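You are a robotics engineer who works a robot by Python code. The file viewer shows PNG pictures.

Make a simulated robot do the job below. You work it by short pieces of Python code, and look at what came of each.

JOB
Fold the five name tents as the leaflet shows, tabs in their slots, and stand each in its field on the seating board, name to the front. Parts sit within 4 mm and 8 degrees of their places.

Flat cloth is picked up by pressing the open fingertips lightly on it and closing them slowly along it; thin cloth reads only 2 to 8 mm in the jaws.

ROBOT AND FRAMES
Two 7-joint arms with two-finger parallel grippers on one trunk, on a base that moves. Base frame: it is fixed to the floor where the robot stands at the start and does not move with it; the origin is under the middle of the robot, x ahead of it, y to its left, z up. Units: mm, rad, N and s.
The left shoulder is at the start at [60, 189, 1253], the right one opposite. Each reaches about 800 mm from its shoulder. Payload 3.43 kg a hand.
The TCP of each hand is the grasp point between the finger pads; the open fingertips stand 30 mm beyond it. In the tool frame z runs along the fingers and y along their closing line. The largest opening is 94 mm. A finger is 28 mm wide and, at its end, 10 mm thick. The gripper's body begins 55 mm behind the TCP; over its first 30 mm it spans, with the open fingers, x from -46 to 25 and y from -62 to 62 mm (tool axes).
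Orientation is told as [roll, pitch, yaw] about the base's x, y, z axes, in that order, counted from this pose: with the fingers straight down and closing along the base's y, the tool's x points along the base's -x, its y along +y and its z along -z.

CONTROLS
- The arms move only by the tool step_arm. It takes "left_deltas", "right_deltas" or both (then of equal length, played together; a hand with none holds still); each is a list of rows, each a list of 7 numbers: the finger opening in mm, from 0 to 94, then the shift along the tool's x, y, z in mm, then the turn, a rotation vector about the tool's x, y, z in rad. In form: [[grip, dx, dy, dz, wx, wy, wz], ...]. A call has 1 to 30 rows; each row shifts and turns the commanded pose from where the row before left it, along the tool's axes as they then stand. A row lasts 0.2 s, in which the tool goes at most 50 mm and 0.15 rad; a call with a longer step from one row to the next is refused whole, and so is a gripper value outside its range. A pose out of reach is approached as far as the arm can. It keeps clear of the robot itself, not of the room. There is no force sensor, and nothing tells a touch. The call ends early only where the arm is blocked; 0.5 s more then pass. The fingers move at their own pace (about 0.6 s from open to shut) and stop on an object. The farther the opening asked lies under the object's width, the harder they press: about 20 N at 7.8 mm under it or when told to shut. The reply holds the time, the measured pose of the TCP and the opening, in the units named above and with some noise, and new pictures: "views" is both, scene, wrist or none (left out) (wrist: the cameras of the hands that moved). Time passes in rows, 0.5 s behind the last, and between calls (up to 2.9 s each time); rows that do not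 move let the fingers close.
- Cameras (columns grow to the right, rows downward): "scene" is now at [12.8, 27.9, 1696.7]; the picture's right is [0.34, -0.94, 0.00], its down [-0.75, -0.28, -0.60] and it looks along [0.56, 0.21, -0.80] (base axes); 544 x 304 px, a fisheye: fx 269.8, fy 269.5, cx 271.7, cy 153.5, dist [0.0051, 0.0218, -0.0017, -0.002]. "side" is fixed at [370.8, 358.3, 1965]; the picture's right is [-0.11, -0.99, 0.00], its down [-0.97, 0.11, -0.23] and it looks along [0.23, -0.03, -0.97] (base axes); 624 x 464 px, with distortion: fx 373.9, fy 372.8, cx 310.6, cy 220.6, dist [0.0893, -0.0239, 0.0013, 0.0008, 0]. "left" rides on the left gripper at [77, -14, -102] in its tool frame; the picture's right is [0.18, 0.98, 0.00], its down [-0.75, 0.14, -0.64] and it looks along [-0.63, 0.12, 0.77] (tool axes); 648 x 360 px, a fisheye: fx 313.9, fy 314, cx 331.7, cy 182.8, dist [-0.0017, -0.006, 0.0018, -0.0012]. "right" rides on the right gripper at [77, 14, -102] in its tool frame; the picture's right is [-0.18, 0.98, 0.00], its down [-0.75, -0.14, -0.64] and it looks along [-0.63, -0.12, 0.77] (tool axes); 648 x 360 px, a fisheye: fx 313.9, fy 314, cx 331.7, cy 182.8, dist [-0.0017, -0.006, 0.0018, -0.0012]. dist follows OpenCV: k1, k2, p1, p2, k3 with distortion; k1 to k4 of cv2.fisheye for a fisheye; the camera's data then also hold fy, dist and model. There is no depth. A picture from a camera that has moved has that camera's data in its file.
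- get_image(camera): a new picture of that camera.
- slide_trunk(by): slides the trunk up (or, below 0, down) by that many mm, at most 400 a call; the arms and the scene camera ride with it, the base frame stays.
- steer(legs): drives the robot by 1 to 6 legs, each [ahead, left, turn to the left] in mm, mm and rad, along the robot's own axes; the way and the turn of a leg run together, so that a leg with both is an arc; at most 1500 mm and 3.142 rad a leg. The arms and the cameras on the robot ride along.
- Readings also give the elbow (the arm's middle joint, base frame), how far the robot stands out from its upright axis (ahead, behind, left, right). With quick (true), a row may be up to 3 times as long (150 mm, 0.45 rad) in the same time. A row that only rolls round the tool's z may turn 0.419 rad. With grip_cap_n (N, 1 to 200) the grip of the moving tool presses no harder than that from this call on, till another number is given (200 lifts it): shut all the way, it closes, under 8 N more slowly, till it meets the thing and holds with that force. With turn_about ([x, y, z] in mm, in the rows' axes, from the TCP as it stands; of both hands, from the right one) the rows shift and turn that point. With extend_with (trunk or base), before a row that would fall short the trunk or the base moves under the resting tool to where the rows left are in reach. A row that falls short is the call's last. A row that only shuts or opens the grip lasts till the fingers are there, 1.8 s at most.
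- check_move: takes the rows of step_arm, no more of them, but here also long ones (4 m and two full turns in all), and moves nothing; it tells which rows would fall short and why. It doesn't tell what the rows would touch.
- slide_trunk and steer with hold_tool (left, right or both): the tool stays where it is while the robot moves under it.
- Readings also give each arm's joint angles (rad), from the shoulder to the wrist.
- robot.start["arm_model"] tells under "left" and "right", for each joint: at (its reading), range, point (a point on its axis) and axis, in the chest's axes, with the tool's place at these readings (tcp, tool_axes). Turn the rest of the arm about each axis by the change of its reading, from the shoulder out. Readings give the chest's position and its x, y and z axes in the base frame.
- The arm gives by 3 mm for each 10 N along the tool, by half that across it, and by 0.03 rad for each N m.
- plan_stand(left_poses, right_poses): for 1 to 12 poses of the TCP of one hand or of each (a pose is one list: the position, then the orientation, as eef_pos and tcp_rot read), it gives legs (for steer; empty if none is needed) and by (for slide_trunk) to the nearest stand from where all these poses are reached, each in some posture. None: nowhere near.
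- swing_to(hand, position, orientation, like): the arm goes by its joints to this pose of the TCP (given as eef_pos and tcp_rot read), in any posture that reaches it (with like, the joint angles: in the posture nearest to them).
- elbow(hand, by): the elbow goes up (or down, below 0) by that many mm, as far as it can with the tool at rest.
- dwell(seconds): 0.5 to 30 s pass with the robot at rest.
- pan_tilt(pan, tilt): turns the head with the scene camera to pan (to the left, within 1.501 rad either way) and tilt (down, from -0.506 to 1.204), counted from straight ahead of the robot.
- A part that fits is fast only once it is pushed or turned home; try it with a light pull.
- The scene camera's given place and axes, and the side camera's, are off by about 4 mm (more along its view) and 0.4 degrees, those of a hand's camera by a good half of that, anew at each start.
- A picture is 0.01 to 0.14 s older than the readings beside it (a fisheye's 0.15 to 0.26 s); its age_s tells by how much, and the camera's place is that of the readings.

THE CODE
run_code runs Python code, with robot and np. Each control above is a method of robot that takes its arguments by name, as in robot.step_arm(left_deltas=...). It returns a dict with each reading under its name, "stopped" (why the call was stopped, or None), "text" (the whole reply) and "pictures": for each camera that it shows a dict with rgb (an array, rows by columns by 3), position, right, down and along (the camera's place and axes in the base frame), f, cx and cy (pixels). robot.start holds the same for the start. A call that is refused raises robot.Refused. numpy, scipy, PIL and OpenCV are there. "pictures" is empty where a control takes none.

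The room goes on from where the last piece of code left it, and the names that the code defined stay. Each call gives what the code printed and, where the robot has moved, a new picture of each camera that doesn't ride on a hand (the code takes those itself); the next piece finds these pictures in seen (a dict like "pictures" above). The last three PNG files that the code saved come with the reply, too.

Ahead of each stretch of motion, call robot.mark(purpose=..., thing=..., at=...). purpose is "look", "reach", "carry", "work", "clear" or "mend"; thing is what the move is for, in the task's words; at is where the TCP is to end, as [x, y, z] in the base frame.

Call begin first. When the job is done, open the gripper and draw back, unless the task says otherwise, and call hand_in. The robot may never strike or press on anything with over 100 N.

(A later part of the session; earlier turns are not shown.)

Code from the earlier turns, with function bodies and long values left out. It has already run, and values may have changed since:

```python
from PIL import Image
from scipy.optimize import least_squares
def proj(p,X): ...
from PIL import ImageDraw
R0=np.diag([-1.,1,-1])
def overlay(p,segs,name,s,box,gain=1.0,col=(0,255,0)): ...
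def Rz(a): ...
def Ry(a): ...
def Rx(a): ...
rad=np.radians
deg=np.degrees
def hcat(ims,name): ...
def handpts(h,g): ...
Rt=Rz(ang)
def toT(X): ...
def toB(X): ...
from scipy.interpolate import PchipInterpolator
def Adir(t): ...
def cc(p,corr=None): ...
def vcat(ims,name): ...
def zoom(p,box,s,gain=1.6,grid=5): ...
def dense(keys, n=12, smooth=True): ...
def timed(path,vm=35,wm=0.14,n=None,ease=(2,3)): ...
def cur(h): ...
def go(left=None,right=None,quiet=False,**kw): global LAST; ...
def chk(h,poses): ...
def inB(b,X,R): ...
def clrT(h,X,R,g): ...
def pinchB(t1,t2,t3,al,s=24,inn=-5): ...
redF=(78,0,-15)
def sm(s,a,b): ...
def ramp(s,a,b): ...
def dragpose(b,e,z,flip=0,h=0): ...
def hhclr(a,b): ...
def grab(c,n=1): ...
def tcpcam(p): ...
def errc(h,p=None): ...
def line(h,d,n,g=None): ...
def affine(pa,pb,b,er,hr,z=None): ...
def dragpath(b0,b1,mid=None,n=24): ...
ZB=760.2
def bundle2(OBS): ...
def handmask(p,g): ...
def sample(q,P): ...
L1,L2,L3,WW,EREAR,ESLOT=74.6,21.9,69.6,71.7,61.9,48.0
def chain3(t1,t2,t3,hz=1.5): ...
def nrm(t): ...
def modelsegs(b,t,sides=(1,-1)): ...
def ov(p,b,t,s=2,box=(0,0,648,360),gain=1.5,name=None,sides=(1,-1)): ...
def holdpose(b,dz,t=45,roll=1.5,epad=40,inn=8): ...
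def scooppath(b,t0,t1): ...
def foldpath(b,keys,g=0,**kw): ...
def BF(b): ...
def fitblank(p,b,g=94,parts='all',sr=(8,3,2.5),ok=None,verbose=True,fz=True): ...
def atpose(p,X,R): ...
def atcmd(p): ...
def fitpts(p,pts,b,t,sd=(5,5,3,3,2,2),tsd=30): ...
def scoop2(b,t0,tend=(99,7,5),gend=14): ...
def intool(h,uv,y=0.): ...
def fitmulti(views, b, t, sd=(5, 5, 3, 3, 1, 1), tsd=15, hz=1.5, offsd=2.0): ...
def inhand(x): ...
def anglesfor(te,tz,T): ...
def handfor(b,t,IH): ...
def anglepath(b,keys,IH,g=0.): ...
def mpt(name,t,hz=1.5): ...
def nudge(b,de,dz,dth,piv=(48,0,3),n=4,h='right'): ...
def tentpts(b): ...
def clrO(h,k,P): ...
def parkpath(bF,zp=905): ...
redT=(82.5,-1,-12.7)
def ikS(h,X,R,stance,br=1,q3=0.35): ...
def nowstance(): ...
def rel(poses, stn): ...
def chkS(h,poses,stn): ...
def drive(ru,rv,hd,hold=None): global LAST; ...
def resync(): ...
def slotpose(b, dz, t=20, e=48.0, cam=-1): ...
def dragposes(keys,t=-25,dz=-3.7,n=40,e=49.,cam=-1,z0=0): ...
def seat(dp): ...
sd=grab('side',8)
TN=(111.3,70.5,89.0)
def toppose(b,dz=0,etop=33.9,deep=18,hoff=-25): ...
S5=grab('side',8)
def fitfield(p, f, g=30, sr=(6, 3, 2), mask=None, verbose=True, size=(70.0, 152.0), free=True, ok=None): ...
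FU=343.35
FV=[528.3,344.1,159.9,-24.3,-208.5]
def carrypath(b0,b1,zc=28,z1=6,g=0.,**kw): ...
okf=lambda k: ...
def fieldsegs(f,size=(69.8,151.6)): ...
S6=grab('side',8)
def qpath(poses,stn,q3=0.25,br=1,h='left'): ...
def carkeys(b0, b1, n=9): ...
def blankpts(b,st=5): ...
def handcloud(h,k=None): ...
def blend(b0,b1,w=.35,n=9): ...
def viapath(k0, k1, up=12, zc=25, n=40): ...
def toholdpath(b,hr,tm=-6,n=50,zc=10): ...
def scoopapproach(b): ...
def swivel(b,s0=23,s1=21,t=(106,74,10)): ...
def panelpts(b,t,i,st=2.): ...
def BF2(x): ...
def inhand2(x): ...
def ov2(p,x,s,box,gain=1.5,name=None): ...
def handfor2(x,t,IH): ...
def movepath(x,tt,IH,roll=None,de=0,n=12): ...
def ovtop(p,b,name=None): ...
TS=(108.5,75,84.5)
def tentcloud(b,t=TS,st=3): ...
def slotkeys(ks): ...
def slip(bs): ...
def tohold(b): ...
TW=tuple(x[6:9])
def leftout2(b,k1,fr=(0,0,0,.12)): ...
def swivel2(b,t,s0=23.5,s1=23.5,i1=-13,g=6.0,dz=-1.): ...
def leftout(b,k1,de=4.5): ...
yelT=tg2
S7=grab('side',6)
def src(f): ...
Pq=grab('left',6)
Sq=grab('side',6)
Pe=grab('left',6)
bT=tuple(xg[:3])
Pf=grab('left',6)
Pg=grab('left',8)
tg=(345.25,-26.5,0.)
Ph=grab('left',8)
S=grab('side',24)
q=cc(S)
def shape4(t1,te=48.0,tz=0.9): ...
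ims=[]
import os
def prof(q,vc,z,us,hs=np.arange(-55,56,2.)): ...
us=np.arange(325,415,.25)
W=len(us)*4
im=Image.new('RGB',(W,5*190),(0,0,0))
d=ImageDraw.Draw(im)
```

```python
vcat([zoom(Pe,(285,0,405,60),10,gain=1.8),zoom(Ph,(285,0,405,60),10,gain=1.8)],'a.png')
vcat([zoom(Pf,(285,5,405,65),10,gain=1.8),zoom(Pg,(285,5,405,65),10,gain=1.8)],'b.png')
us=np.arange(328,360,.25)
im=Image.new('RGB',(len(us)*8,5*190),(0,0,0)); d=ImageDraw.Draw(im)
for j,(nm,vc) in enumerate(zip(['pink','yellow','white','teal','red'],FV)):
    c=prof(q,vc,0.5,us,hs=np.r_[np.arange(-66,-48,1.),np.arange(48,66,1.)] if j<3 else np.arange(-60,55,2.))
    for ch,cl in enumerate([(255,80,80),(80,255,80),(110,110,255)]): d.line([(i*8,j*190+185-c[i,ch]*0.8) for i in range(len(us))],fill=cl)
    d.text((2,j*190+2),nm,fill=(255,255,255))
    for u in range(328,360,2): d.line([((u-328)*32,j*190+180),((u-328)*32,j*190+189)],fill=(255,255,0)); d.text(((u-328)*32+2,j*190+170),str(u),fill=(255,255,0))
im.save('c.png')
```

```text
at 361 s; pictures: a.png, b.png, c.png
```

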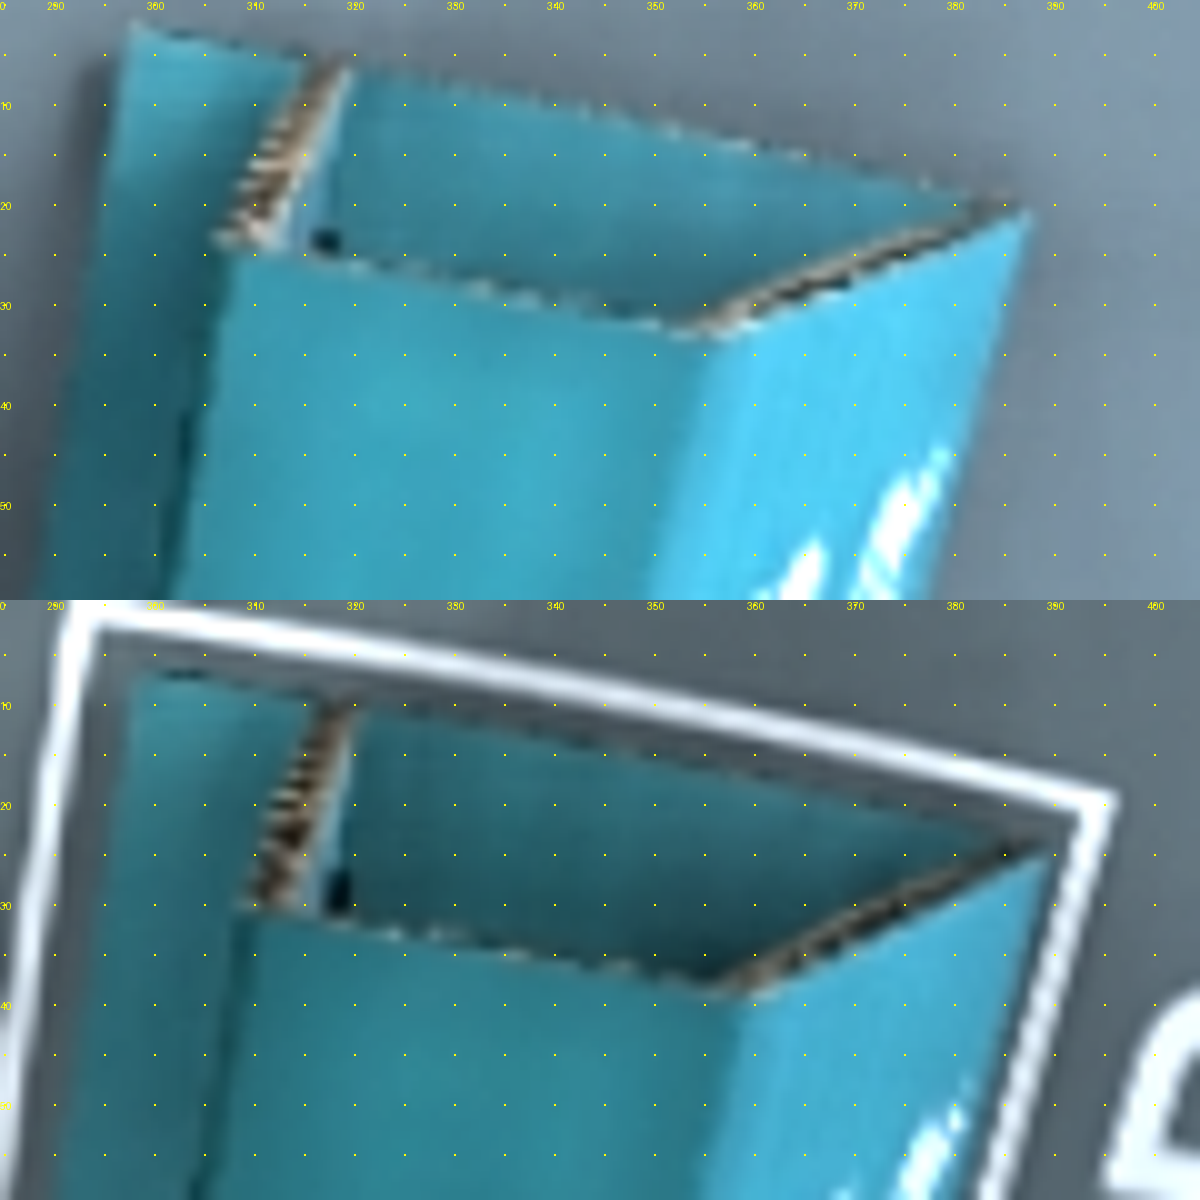

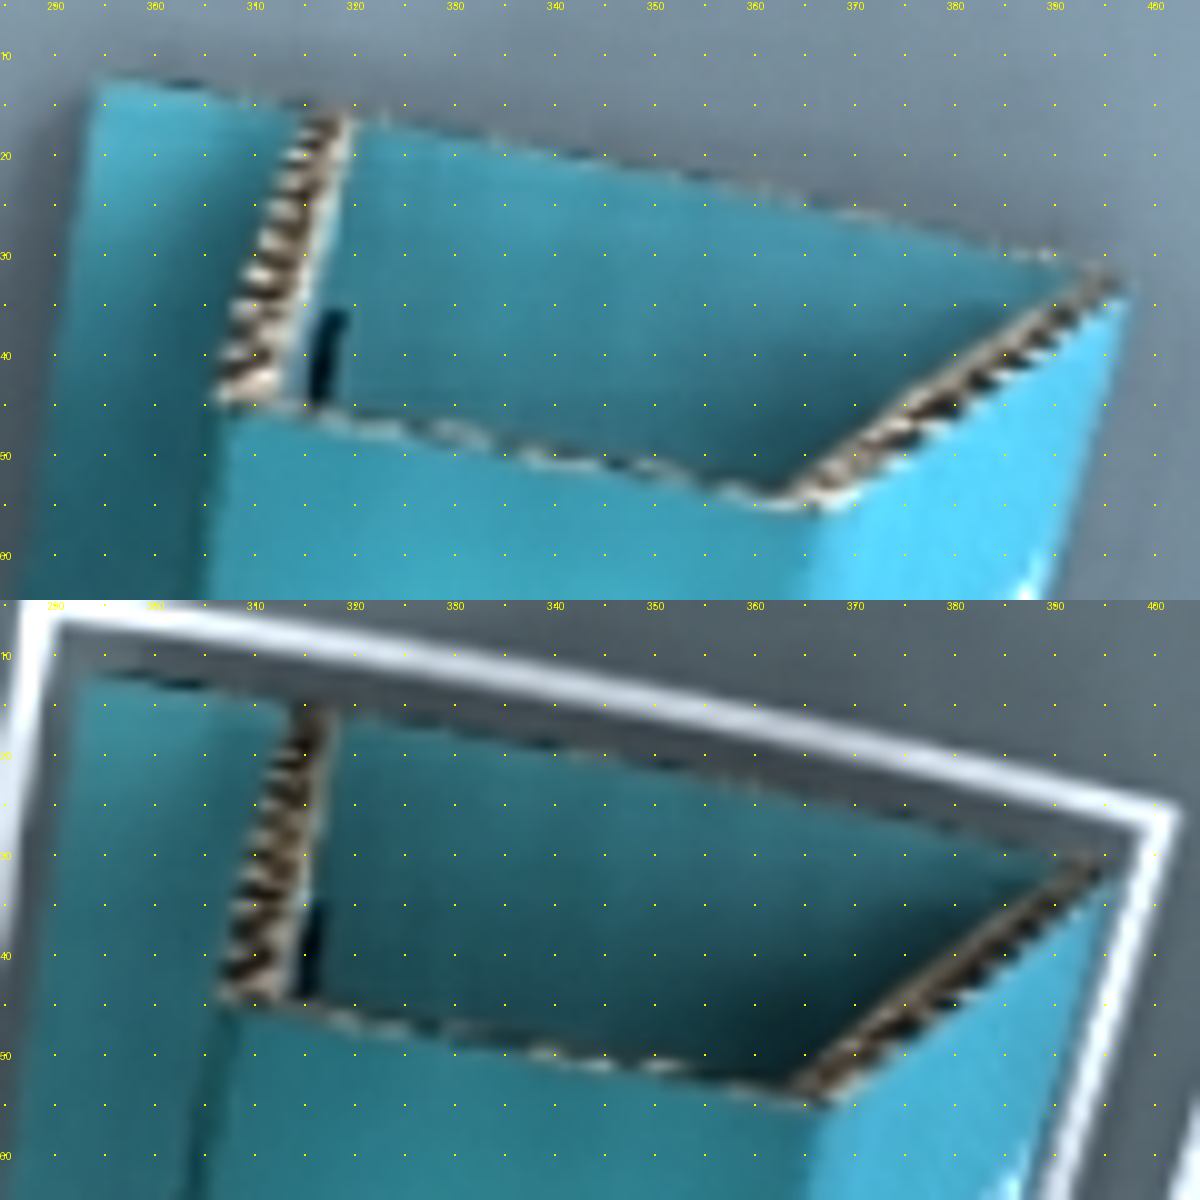

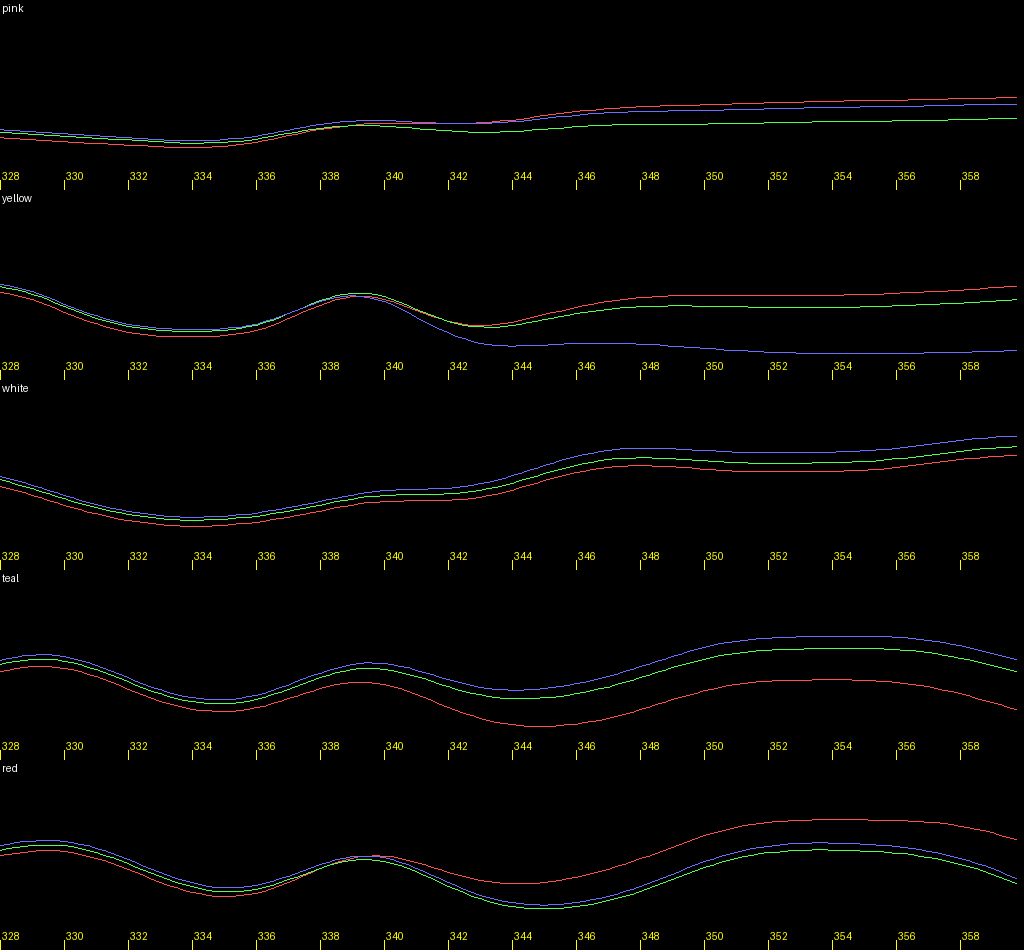

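```python
def fitlean(p,pts,b,t1=110.,sdz=1.,sdp=.25,pr=True):
    q=cc(p); x0=np.array(list(b[:3])+[0,0,0,t1],float)
    def f(x):
        O,Rb=BF(x[:4]); Rb=Rb@Rx(rad(x[4]))@Ry(rad(x[5])); t=shape4(x[6])
        P=np.array([mpt(n,t) for n in pts])@Rb.T+O
        return np.r_[((proj(q,P)-np.array(list(pts.values())))/0.6).ravel(),(x[:6]-x0[:6])/[5,5,1,sdz,sdp,sdp]]
    s=least_squares(f,x0,diff_step=1e-4,x_scale=1.)
    if pr: print('b',s.x[:4].round(2),'rp',s.x[4:6].round(2),'t1',s.x[6].round(2),'res',(s.fun[:-6]*.6).round(1))
    return s.x
def fitlean(p,pts,b,t1=110.,sdz=1.,sdp=.25,pr=True):
    q=cc(p); x0=np.array(list(b[:3])+[0,0,0,t1],float)
    TT=np.arange(100,116.1,1.); SH=PchipInterpolator(TT,np.array([shape4(a) for a in TT]))
    def f(x):
        O,Rb=BF(x[:4]); Rb=Rb@Rx(rad(x[4]))@Ry(rad(x[5])); t=SH(x[6])
        P=np.array([mpt(n,t) for n in pts])@Rb.T+O
        return np.r_[((proj(q,P)-np.array(list(pts.values())))/0.6).ravel(),(x[:6]-x0[:6])/[5,5,1,sdz,sdp,sdp]]
    s=least_squares(f,x0)
    if pr: print('b',s.x[:4].round(2),'rp',s.x[4:6].round(2),'t1',s.x[6].round(2),'res',(s.fun[:-6]*.6).round(1))
    return s.x
fitlean(Pe,{('rear',-1):(297.5,2.3),('h3o',-1):(306,23.5),('h2o',-1):(357,33.3),('h1o',-1):(387.8,21),('sho',-1):(315,5.3),('sh',-1):(319.8,6)},bT)
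fitlean(Ph,{('rear',-1):(298,6.6),('h3o',-1):(308.3,30.2),('h2o',-1):(360.3,39.3),('h1o',-1):(389.5,24.5),('sho',-1):(316.3,9.5),('sh',-1):(321,10.2)},tg)
fitlean(Pf,{('rear',-1):(293.8,12.2),('h3o',-1):(305.8,44.3),('h2o',-1):(367,55.7),('h1o',-1):(397.6,33),('sho',-1):(315,15.5),('sh',-1):(319.8,16.3)},bT)
fitlean(Pg,{('rear',-1):(292.5,11.8),('h3o',-1):(306.2,44.3),('h2o',-1):(367,55.5),('h1o',-1):(396.2,31.8),('sho',-1):(313.7,14.8),('sh',-1):(318.4,15.6)},tg,sdz=8)
```

```text
b [ 79.39 -95.84 -14.5   -0.67] rp [ 0.12 -0.01] t1 111.26 res [-0.4 -0.2  0.1 -0.2 -0.2  0.3  0.7 -0.1  0.1  0.  -0.3  0.1]
b [344.48 -25.77  -0.21  -0.92] rp [ 0.1  -0.01] t1 111.27 res [-0.3 -0.1  0.1 -0.4 -0.1  0.4  1.  -0.1 -0.2  0.1 -0.4  0.1]
b [ 77.68 -95.43 -14.6   -1.49] rp [ 0.15 -0.01] t1 110.7 res [-0.  -0.1 -0.4 -0.5  0.4  0.6  0.7 -0.2 -0.4  0.1 -0.2  0.2]
b [345.05 -24.38  -0.17  -0.29] rp [-0.29 -0.03] t1 110.07 res [ 0.2  0.1 -0.1 -0.8  0.2  0.2  0.2 -0.2 -0.4  0.5 -0.   0.5]
at 361 s; pictures: none, as the robot has not moved
```

```python
us=np.arange(355,412,.25)
pics=[('S5',S5),('S6',S6),('S7',S7),('sd',sd),('Sq',Sq),('S',S)]
im=Image.new('RGB',(len(us)*5,5*200),(0,0,0)); d=ImageDraw.Draw(im)
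cols=[(255,80,80),(255,170,0),(255,255,0),(80,255,80),(110,160,255),(255,255,255)]
for j,(nm,vc) in enumerate(zip(['pink','yellow','white','teal','red'],FV)):
    for (pn,p),cl in zip(pics,cols):
        p=dict(p); 
        if 'flt' not in p: p['flt']=p['rgb'].astype(np.float32)
        p['cam']='side'
        c=prof(cc(p),vc,72,us); ch=2 if nm=='teal' else 0
        d.line([(i*5,j*200+195-c[i,ch]*0.85) for i in range(len(us))],fill=cl)
    d.text((2,j*200+2),nm,fill=(255,255,255))
    for u in range(355,412,5): d.line([((u-355)*20,j*200+190),((u-355)*20,j*200+199)],fill=(255,255,0)); d.text(((u-355)*20+2,j*200+180),str(u),fill=(255,255,0))
im.save('a.png')
print(TS,TW,TN,redT,redF)
print(robot.start['pictures'].keys())
hcat([Image.fromarray(robot.start['pictures']['side']['rgb']),Image.fromarray(S['rgb'])],'b.png')
zoom(S,(80,0,260,125),9,gain=1.15,grid=0).save('c.png')
```

```text
(108.5, 75, 84.5) (np.float64(105.43661714094652), np.float64(82.29923530628069), np.float64(78.17276967305901)) (111.3, 70.5, 89.0) (82.5, -1, -12.7) (78, 0, -15)
dict_keys(['scene', 'right', 'left', 'side'])
at 361 s; pictures: a.png, b.png, c.png
```

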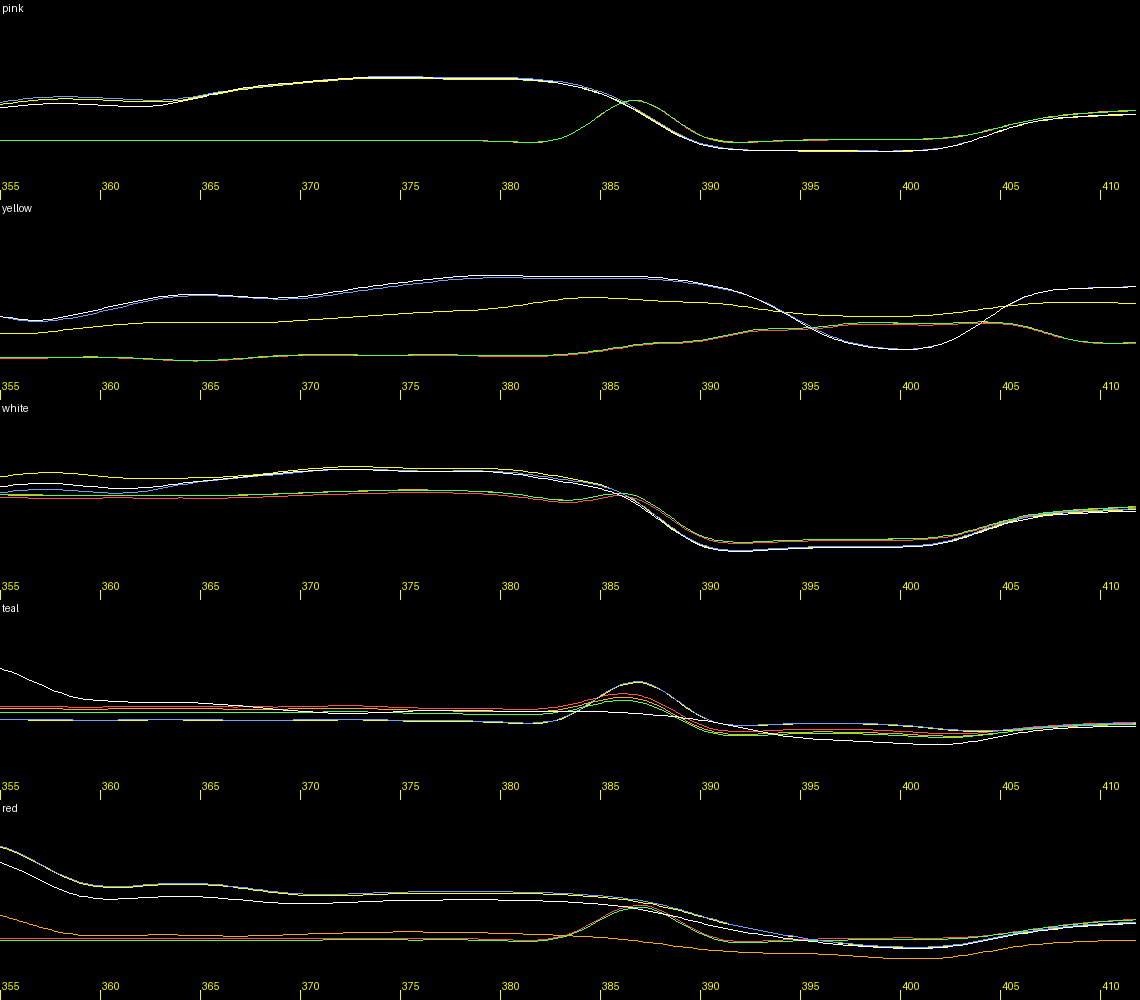

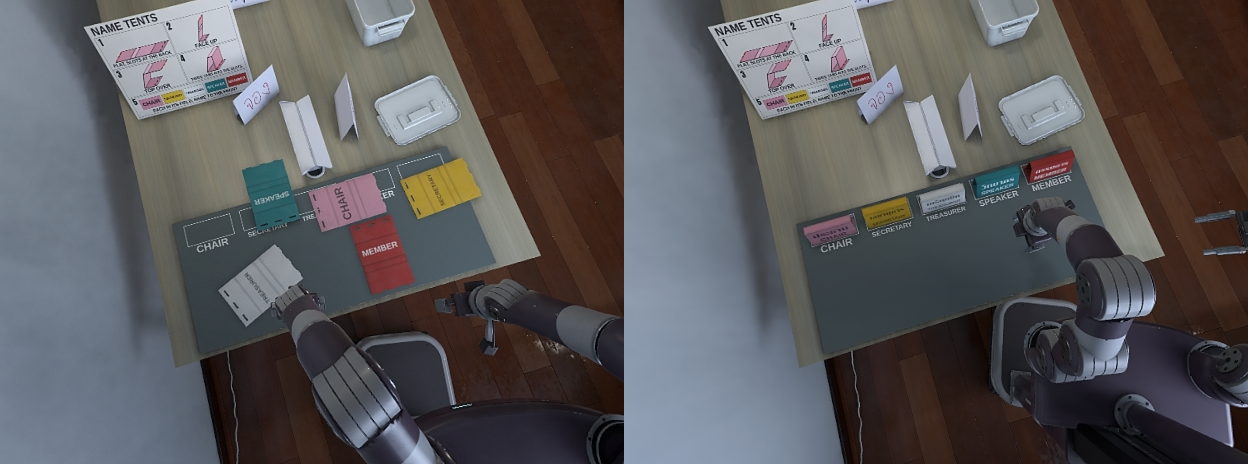

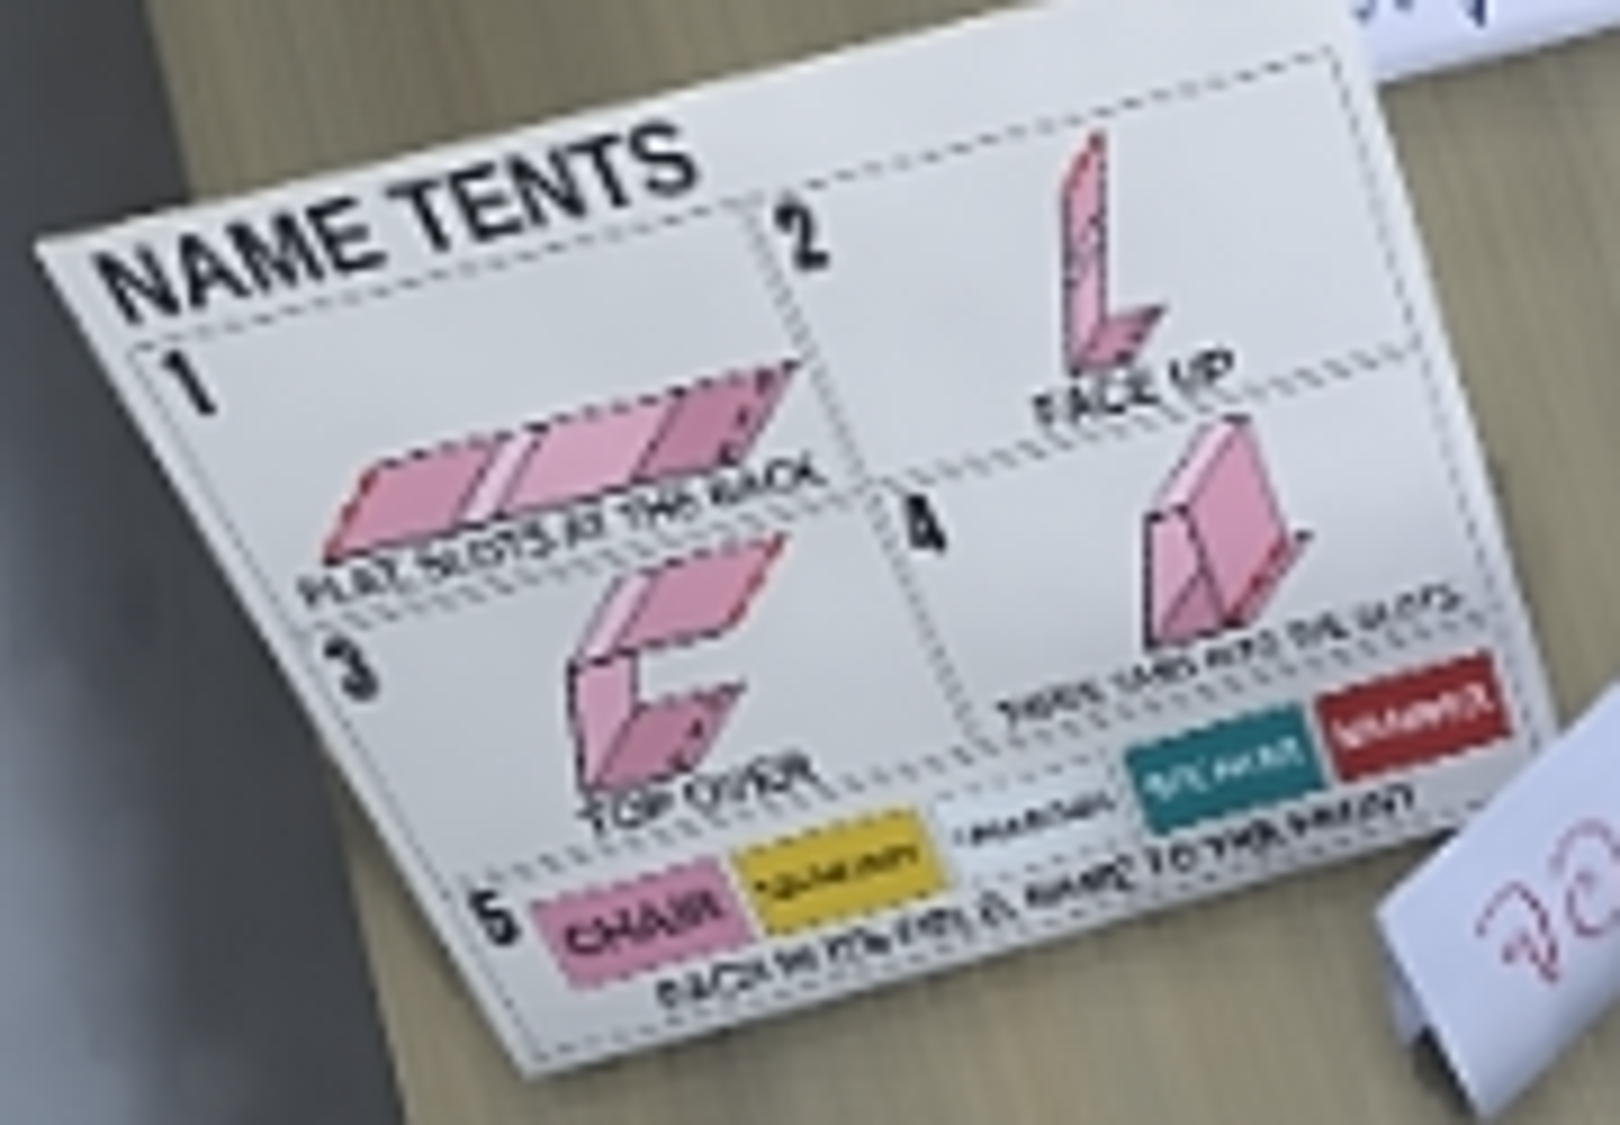

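```python
import cv2
# corners of the dashed frame in the 9x zoom of the side picture
z2p=lambda x,y:(80+x/9-.5,y/9-.5)
cn=np.array([z2p(128,347),z2p(1330,52),z2p(1545,790),z2p(532,1058)])
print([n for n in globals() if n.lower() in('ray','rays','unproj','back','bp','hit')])
def raydir(q,uv):
    C=np.array(q['position']); d0=np.array(q['along'])
    s=least_squares(lambda a:proj(q,(C+1000*(d0+a[0]*np.array(q['right'])+a[1]*np.array(q['down'])))[None])[0]-uv,[0,0.]); d=d0+s.x[0]*np.array(q['right'])+s.x[1]*np.array(q['down']); return d/np.linalg.norm(d)
C=np.array(q['position']); D=[raydir(q,u) for u in cn]
def f(l):
    P=[C+a*d for a,d in zip(l,D)]; return np.r_[P[0]+P[2]-P[1]-P[3],0.05*(P[3][2]+P[2][2]-2*775)]
s=least_squares(f,[1100,1100,1300,1300.]); P=[C+a*d for a,d in zip(s.x,D)]
ex=P[1]-P[0]; ey=P[3]-P[0]; print(np.round(toT(np.array(P))),np.linalg.norm(ex),np.linalg.norm(ey),deg(np.arccos(ex@ey/np.linalg.norm(ex)/np.linalg.norm(ey))))
Wd,Hd=np.linalg.norm(ex),np.linalg.norm(ey); sc=4
A,B=np.meshgrid(np.arange(0,Wd,1/sc)/Wd,np.arange(0,Hd,1/sc)/Hd)
c,uv=sample(q,P[0]+A[...,None]*ex+B[...,None]*ey)
Image.fromarray(np.clip(c*1.2,0,255).astype(np.uint8)).save('a.png')
```

```text
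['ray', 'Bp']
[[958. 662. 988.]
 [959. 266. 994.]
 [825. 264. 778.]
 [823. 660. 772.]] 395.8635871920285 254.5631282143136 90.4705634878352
at 361 s; pictures: a.png
```

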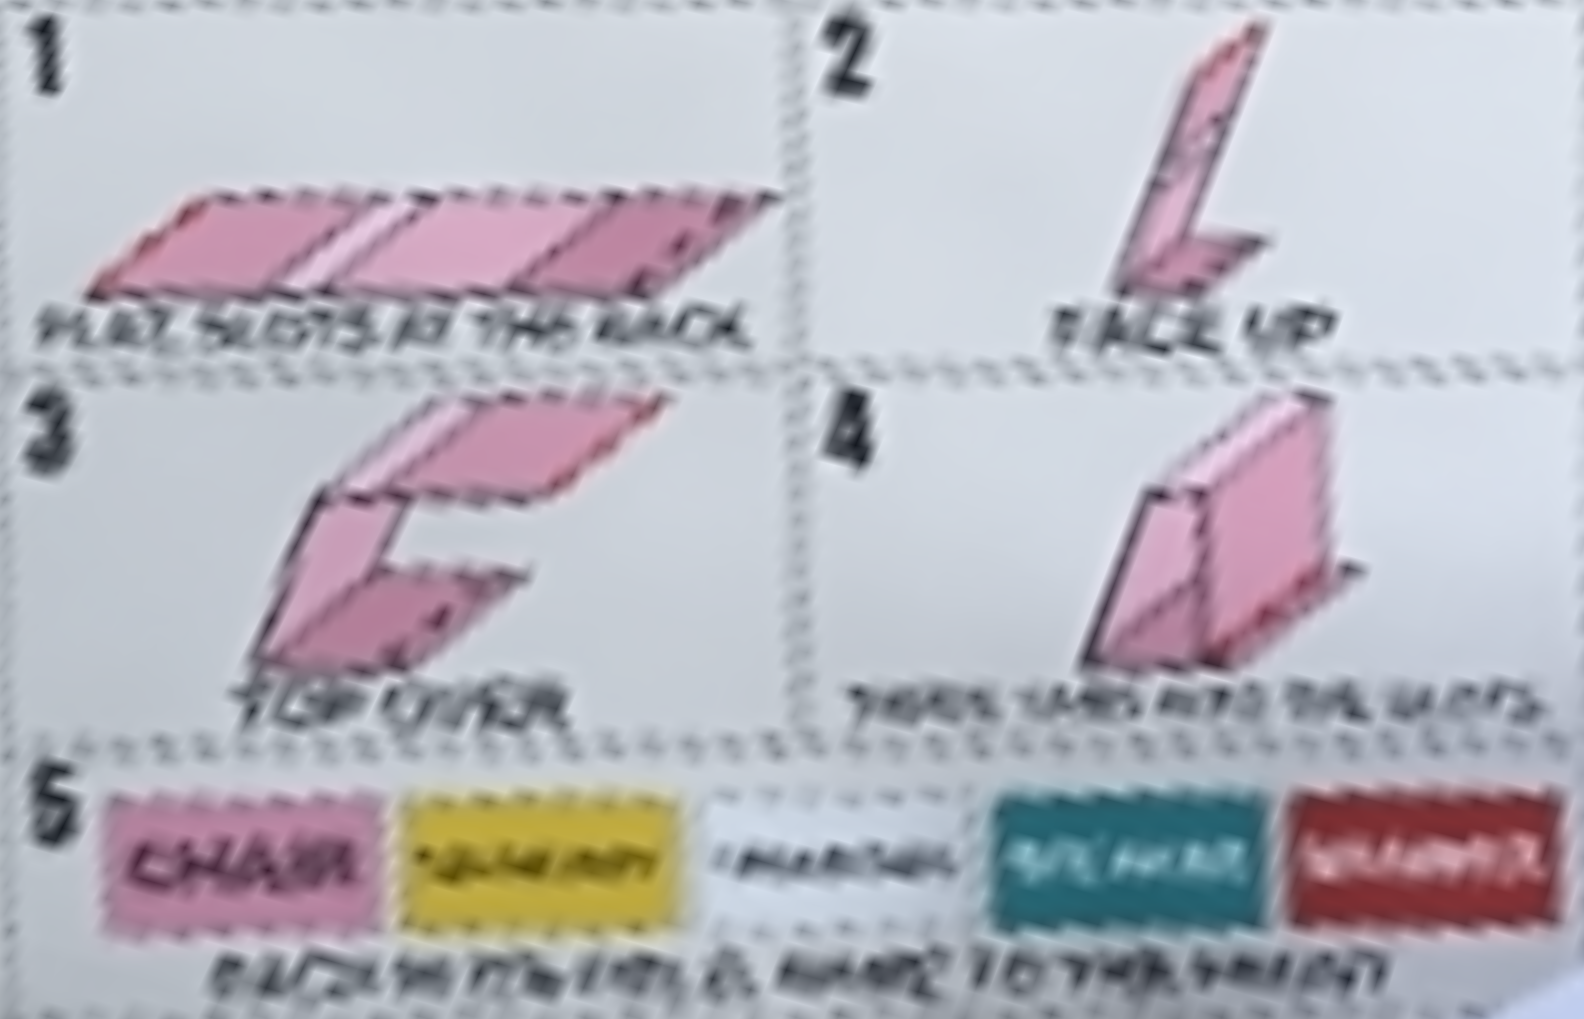

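```python
def presspose(b,e,ztip,hoff=-27): return inB(b,np.array([e,hoff,ztip+30]),Rz(rad(90))@R0)
wb=(FU+2.0,FV[2]-1.5,0.)   # the hand's own frame reads about 2 mm farther than the side camera here
k=presspose(wb,22,86)
X0,R0l,g0=cur('left')
pth=dense([(X0,R0l,g0),(X0+(k[0]-X0)*[.55,.55,.3],R0l,30.),(k[0]+[0,0,14]+Rt@[-10,-8,0],k[1],2.),k+(0.,)])
tp=timed(pth,vm=28,wm=.1,ease=(2,3)); print(len(tp)); chk('left',tp+[presspose(wb,30,68)+(0.,)])
print(qpath(tp[::3]+[tp[-1],presspose(wb,30,68)],nowstance()).round())
TC=np.vstack([tentcloud(tg,TN),tentcloud(wb,TW),tentcloud(yelT,TN)])
print([round(float(clrO('left',kk,TC))) for kk in tp])
H=toT(handcloud('left',presspose(wb,30,68)+(0.,))); m=H[:,0]>440; print(H[:,0].max(), H[m,2].min() if m.any() else None)
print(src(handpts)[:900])
zoom(Pq,(0,0,200,300),3,gain=1.3,grid=0).save('a.png')
```

```text
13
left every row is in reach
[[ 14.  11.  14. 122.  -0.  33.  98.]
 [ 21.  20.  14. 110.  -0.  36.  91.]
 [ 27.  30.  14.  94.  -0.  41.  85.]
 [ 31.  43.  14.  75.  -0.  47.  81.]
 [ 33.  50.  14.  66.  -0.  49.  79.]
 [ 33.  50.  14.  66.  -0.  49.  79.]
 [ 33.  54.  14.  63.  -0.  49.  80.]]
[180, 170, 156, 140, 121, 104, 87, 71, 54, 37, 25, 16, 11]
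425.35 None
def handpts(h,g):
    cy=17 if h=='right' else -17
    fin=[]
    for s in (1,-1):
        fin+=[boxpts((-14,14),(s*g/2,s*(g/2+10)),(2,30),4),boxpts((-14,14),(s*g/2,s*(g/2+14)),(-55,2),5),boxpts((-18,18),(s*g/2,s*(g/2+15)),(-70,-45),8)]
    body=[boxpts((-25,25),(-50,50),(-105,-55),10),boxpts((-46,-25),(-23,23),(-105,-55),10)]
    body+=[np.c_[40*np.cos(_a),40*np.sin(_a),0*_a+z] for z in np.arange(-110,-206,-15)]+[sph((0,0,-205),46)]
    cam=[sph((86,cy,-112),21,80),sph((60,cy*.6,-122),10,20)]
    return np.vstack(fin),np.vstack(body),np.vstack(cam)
at 361 s; pictures: scene, side, a.png
```

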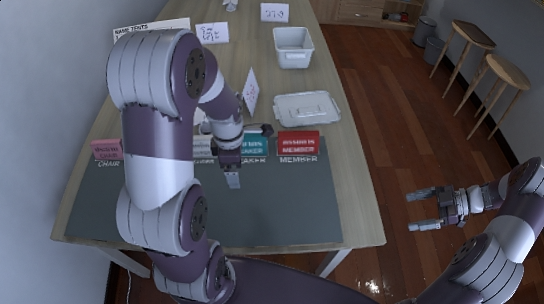

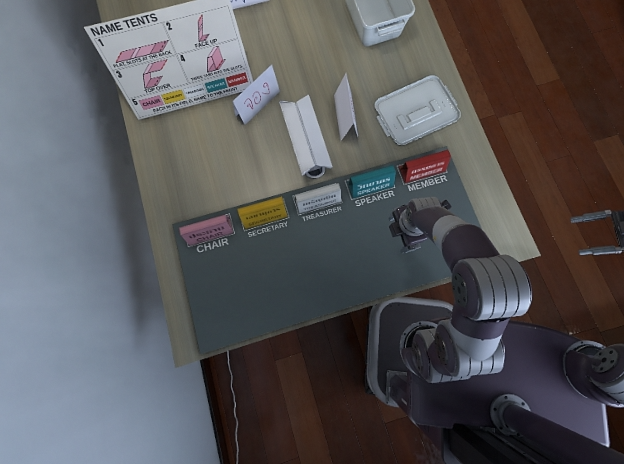

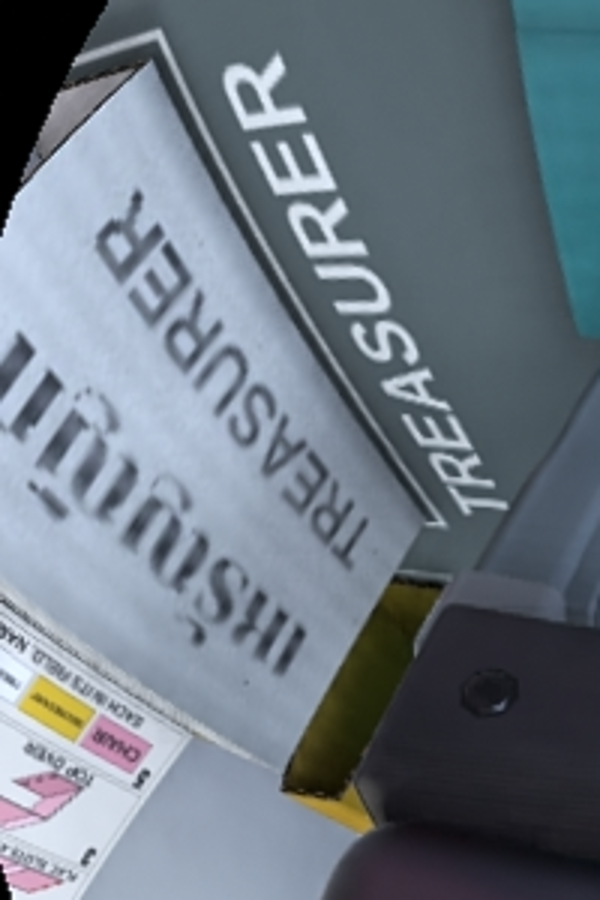

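```python
k=presspose(wb,22,82,-30)
pth=dense([(X0,R0l,g0),(X0+(k[0]-X0)*[.55,.55,.3],R0l,30.),(k[0]+[0,0,14]+Rt@[-10,-8,0],k[1],2.),k+(0.,)])
tp=timed(pth,vm=28,wm=.1,ease=(2,3))
robot.mark(purpose="mend",thing="square up the leaning ridge of the white TREASURER name tent",at=tp[-1][0].tolist())
ok=go(left=tp)
W0=grab('left',8)
fw=fitfield(atcmd(W0),(376.3,FV[2]-1.5,0),g=0,sr=(4,2,1.5))
overlay(cc(atcmd(W0)),modelsegs(wb,TW)+fieldsegs(fw),'a.png',2,(0,0,648,360),1.2)
zoom(W0,(255,0,395,75),10,gain=1.2).save('b.png')
```

```text
left at [367.29 128.62 871.3 ] err [-0.06  0.22 -0.9 ] [-0.29  0.17 -0.2 ] w 36.6 q [32. 55.  5. 74.  0. 47. 80.] t 364.5
left [376.45 159.9    0.22] size [ 70.31 152.25] {(0, -1): (1, -0.0), (0, 1): (1, 0.0)}
at 366 s; pictures: scene, side, a.png, b.png
```

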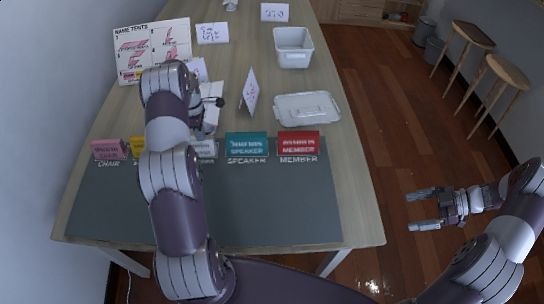

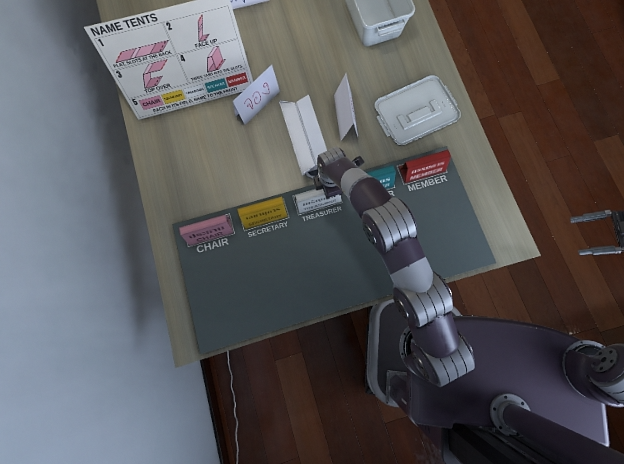

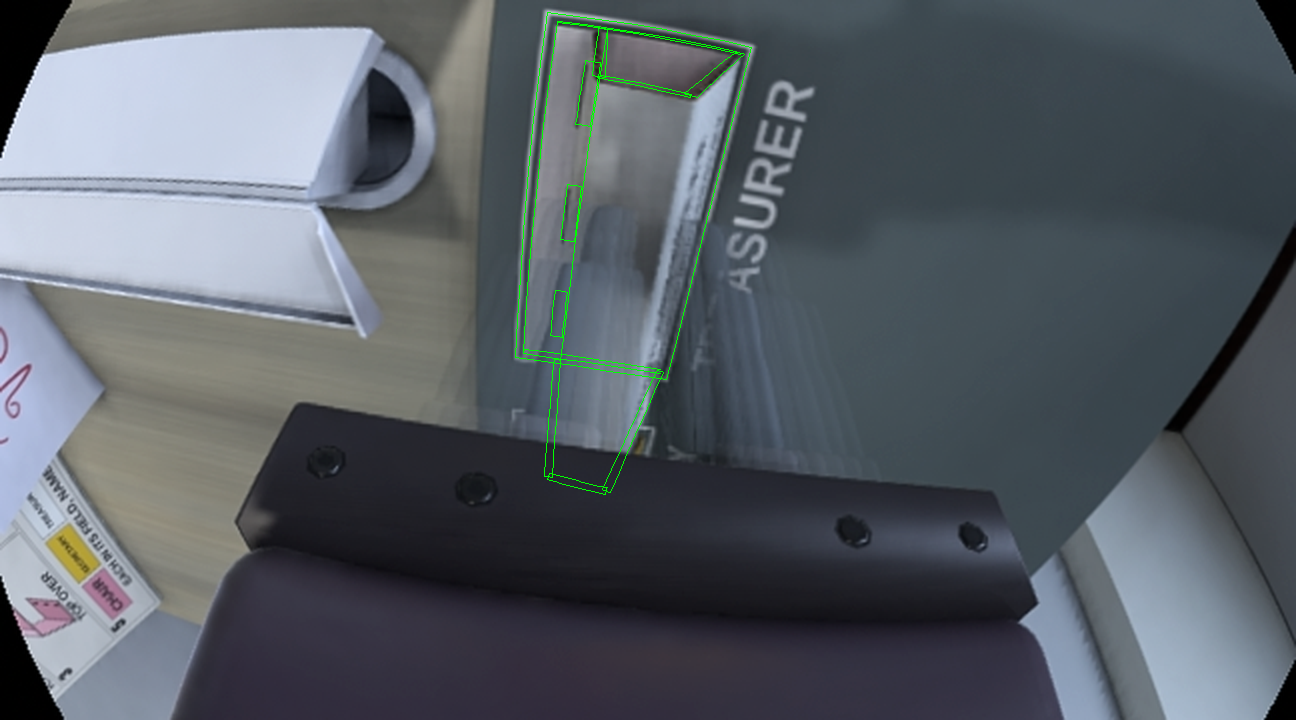

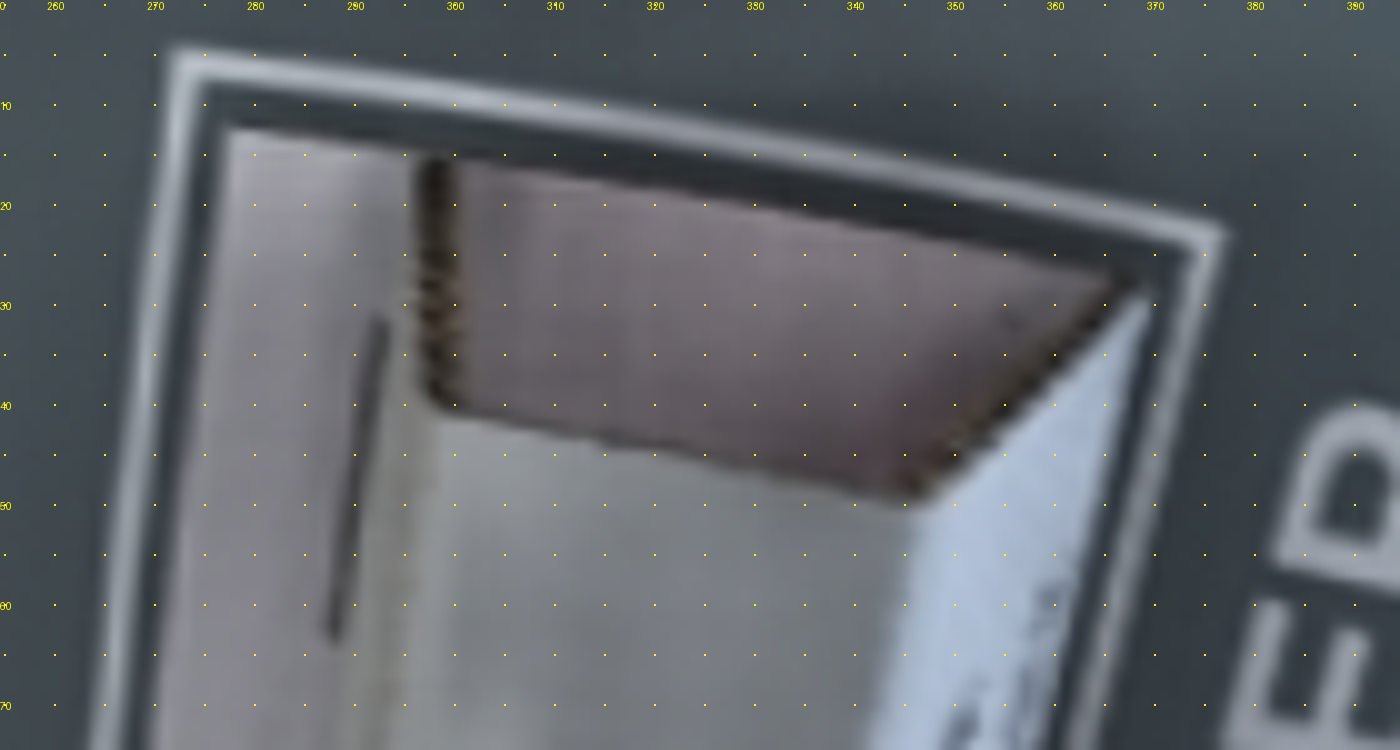

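```python
W0=grab('left',8)
def fitlean(p,pts,b,t1=108.,sdz=1.,sdp=.25,pr=True):
    q=cc(p); x0=np.array(list(b[:3])+[0,0,0,t1,48.],float)
    TT=np.arange(100,118.1,1.); SH=PchipInterpolator(TT,np.array([shape4(a) for a in TT])); SH2=PchipInterpolator(TT,np.array([shape4(a,te=49) for a in TT]))
    sh=lambda x:SH(x[6])+(SH2(x[6])-SH(x[6]))*(x[7]-48)
    def f(x):
        O,Rb=BF(x[:4]); Rb=Rb@Rx(rad(x[4]))@Ry(rad(x[5])); t=sh(x)
        P=np.array([mpt(n,t) for n in pts])@Rb.T+O
        return np.r_[((proj(q,P)-np.array(list(pts.values())))/0.6).ravel(),(x[:6]-x0[:6])/[5,5,1,sdz,sdp,sdp]]
    s=least_squares(f,x0)
    if pr: print('b',s.x[:4].round(2),'rp',s.x[4:6].round(2),'t',sh(s.x).round(1),'tab e',s.x[7].round(1),'res',(s.fun[:-6]*.6).round(1))
    return np.r_[s.x[:6],sh(s.x)]
vW={('rear',-1):(277.2,12),('h3o',-1):(297.3,40.3),('h2o',-1):(347.3,50.5),('h1o',-1):(370,28),('sho',-1):(296,14.6),('sh',-1):(300.3,15.3)}
xw=fitlean(atcmd(W0),vW,wb)
print(mpt(('h2o',0),xw[6:]),mpt(('h3o',0),xw[6:]))
ov2(atcmd(W0),xw,3,(200,0,460,250),gain=1.2,name='a.png')
print(robot.get_image(camera='left').get('left_width'))
```

```text
b [346.56 159.66  -0.22  -0.72] rp [0.06 0.03] t [104.5  85.1  74.1] tab e 47.9 res [-0.1  0.  -0.5 -0.5  0.5  0.5  0.2 -0.3 -0.1  0.2  0.1  0.1]
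[17.53  0.   75.44] [41.59  0.   71.37]
None
at 366 s; pictures: a.png
```

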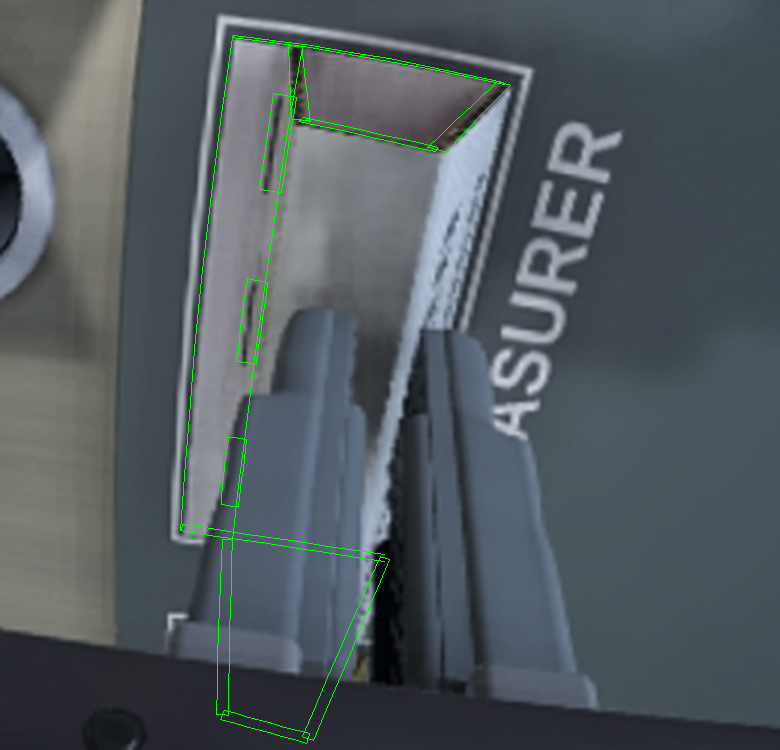

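```python
wb2=(xw[0],xw[1]-1.2,0.,xw[3])
PP=lambda e,z:presspose(wb2,e,z,-30)+(0.,)
tp=[PP(20.8,80),PP(20.8,77.3),PP(20.8,75.3),PP(21.2,73.6),PP(22.2,72.2),PP(23.3,71.5),PP(24.3,71.1)]
robot.mark(purpose="mend",thing="square up the leaning ridge of the white TREASURER name tent",at=tp[-1][0].tolist())
ok=go(left=tp,grip_cap_n=20)
W1=grab('left',8)
vcat([zoom(W0,(255,0,400,75),9,gain=1.2),zoom(W1,(255,0,400,75),9,gain=1.2)],'b.png')
ov2(W1,xw,3,(200,0,460,250),gain=1.2,name='a.png')
```

```text
left at [369.25 128.77 864.8 ] err [-1.6   0.3   4.22] [-0.06  0.46 -0.03] w 0.0 q [32. 57.  4. 72.  0. 48. 80.] t 368.1
at 368 s; pictures: scene, side, b.png, a.png
```

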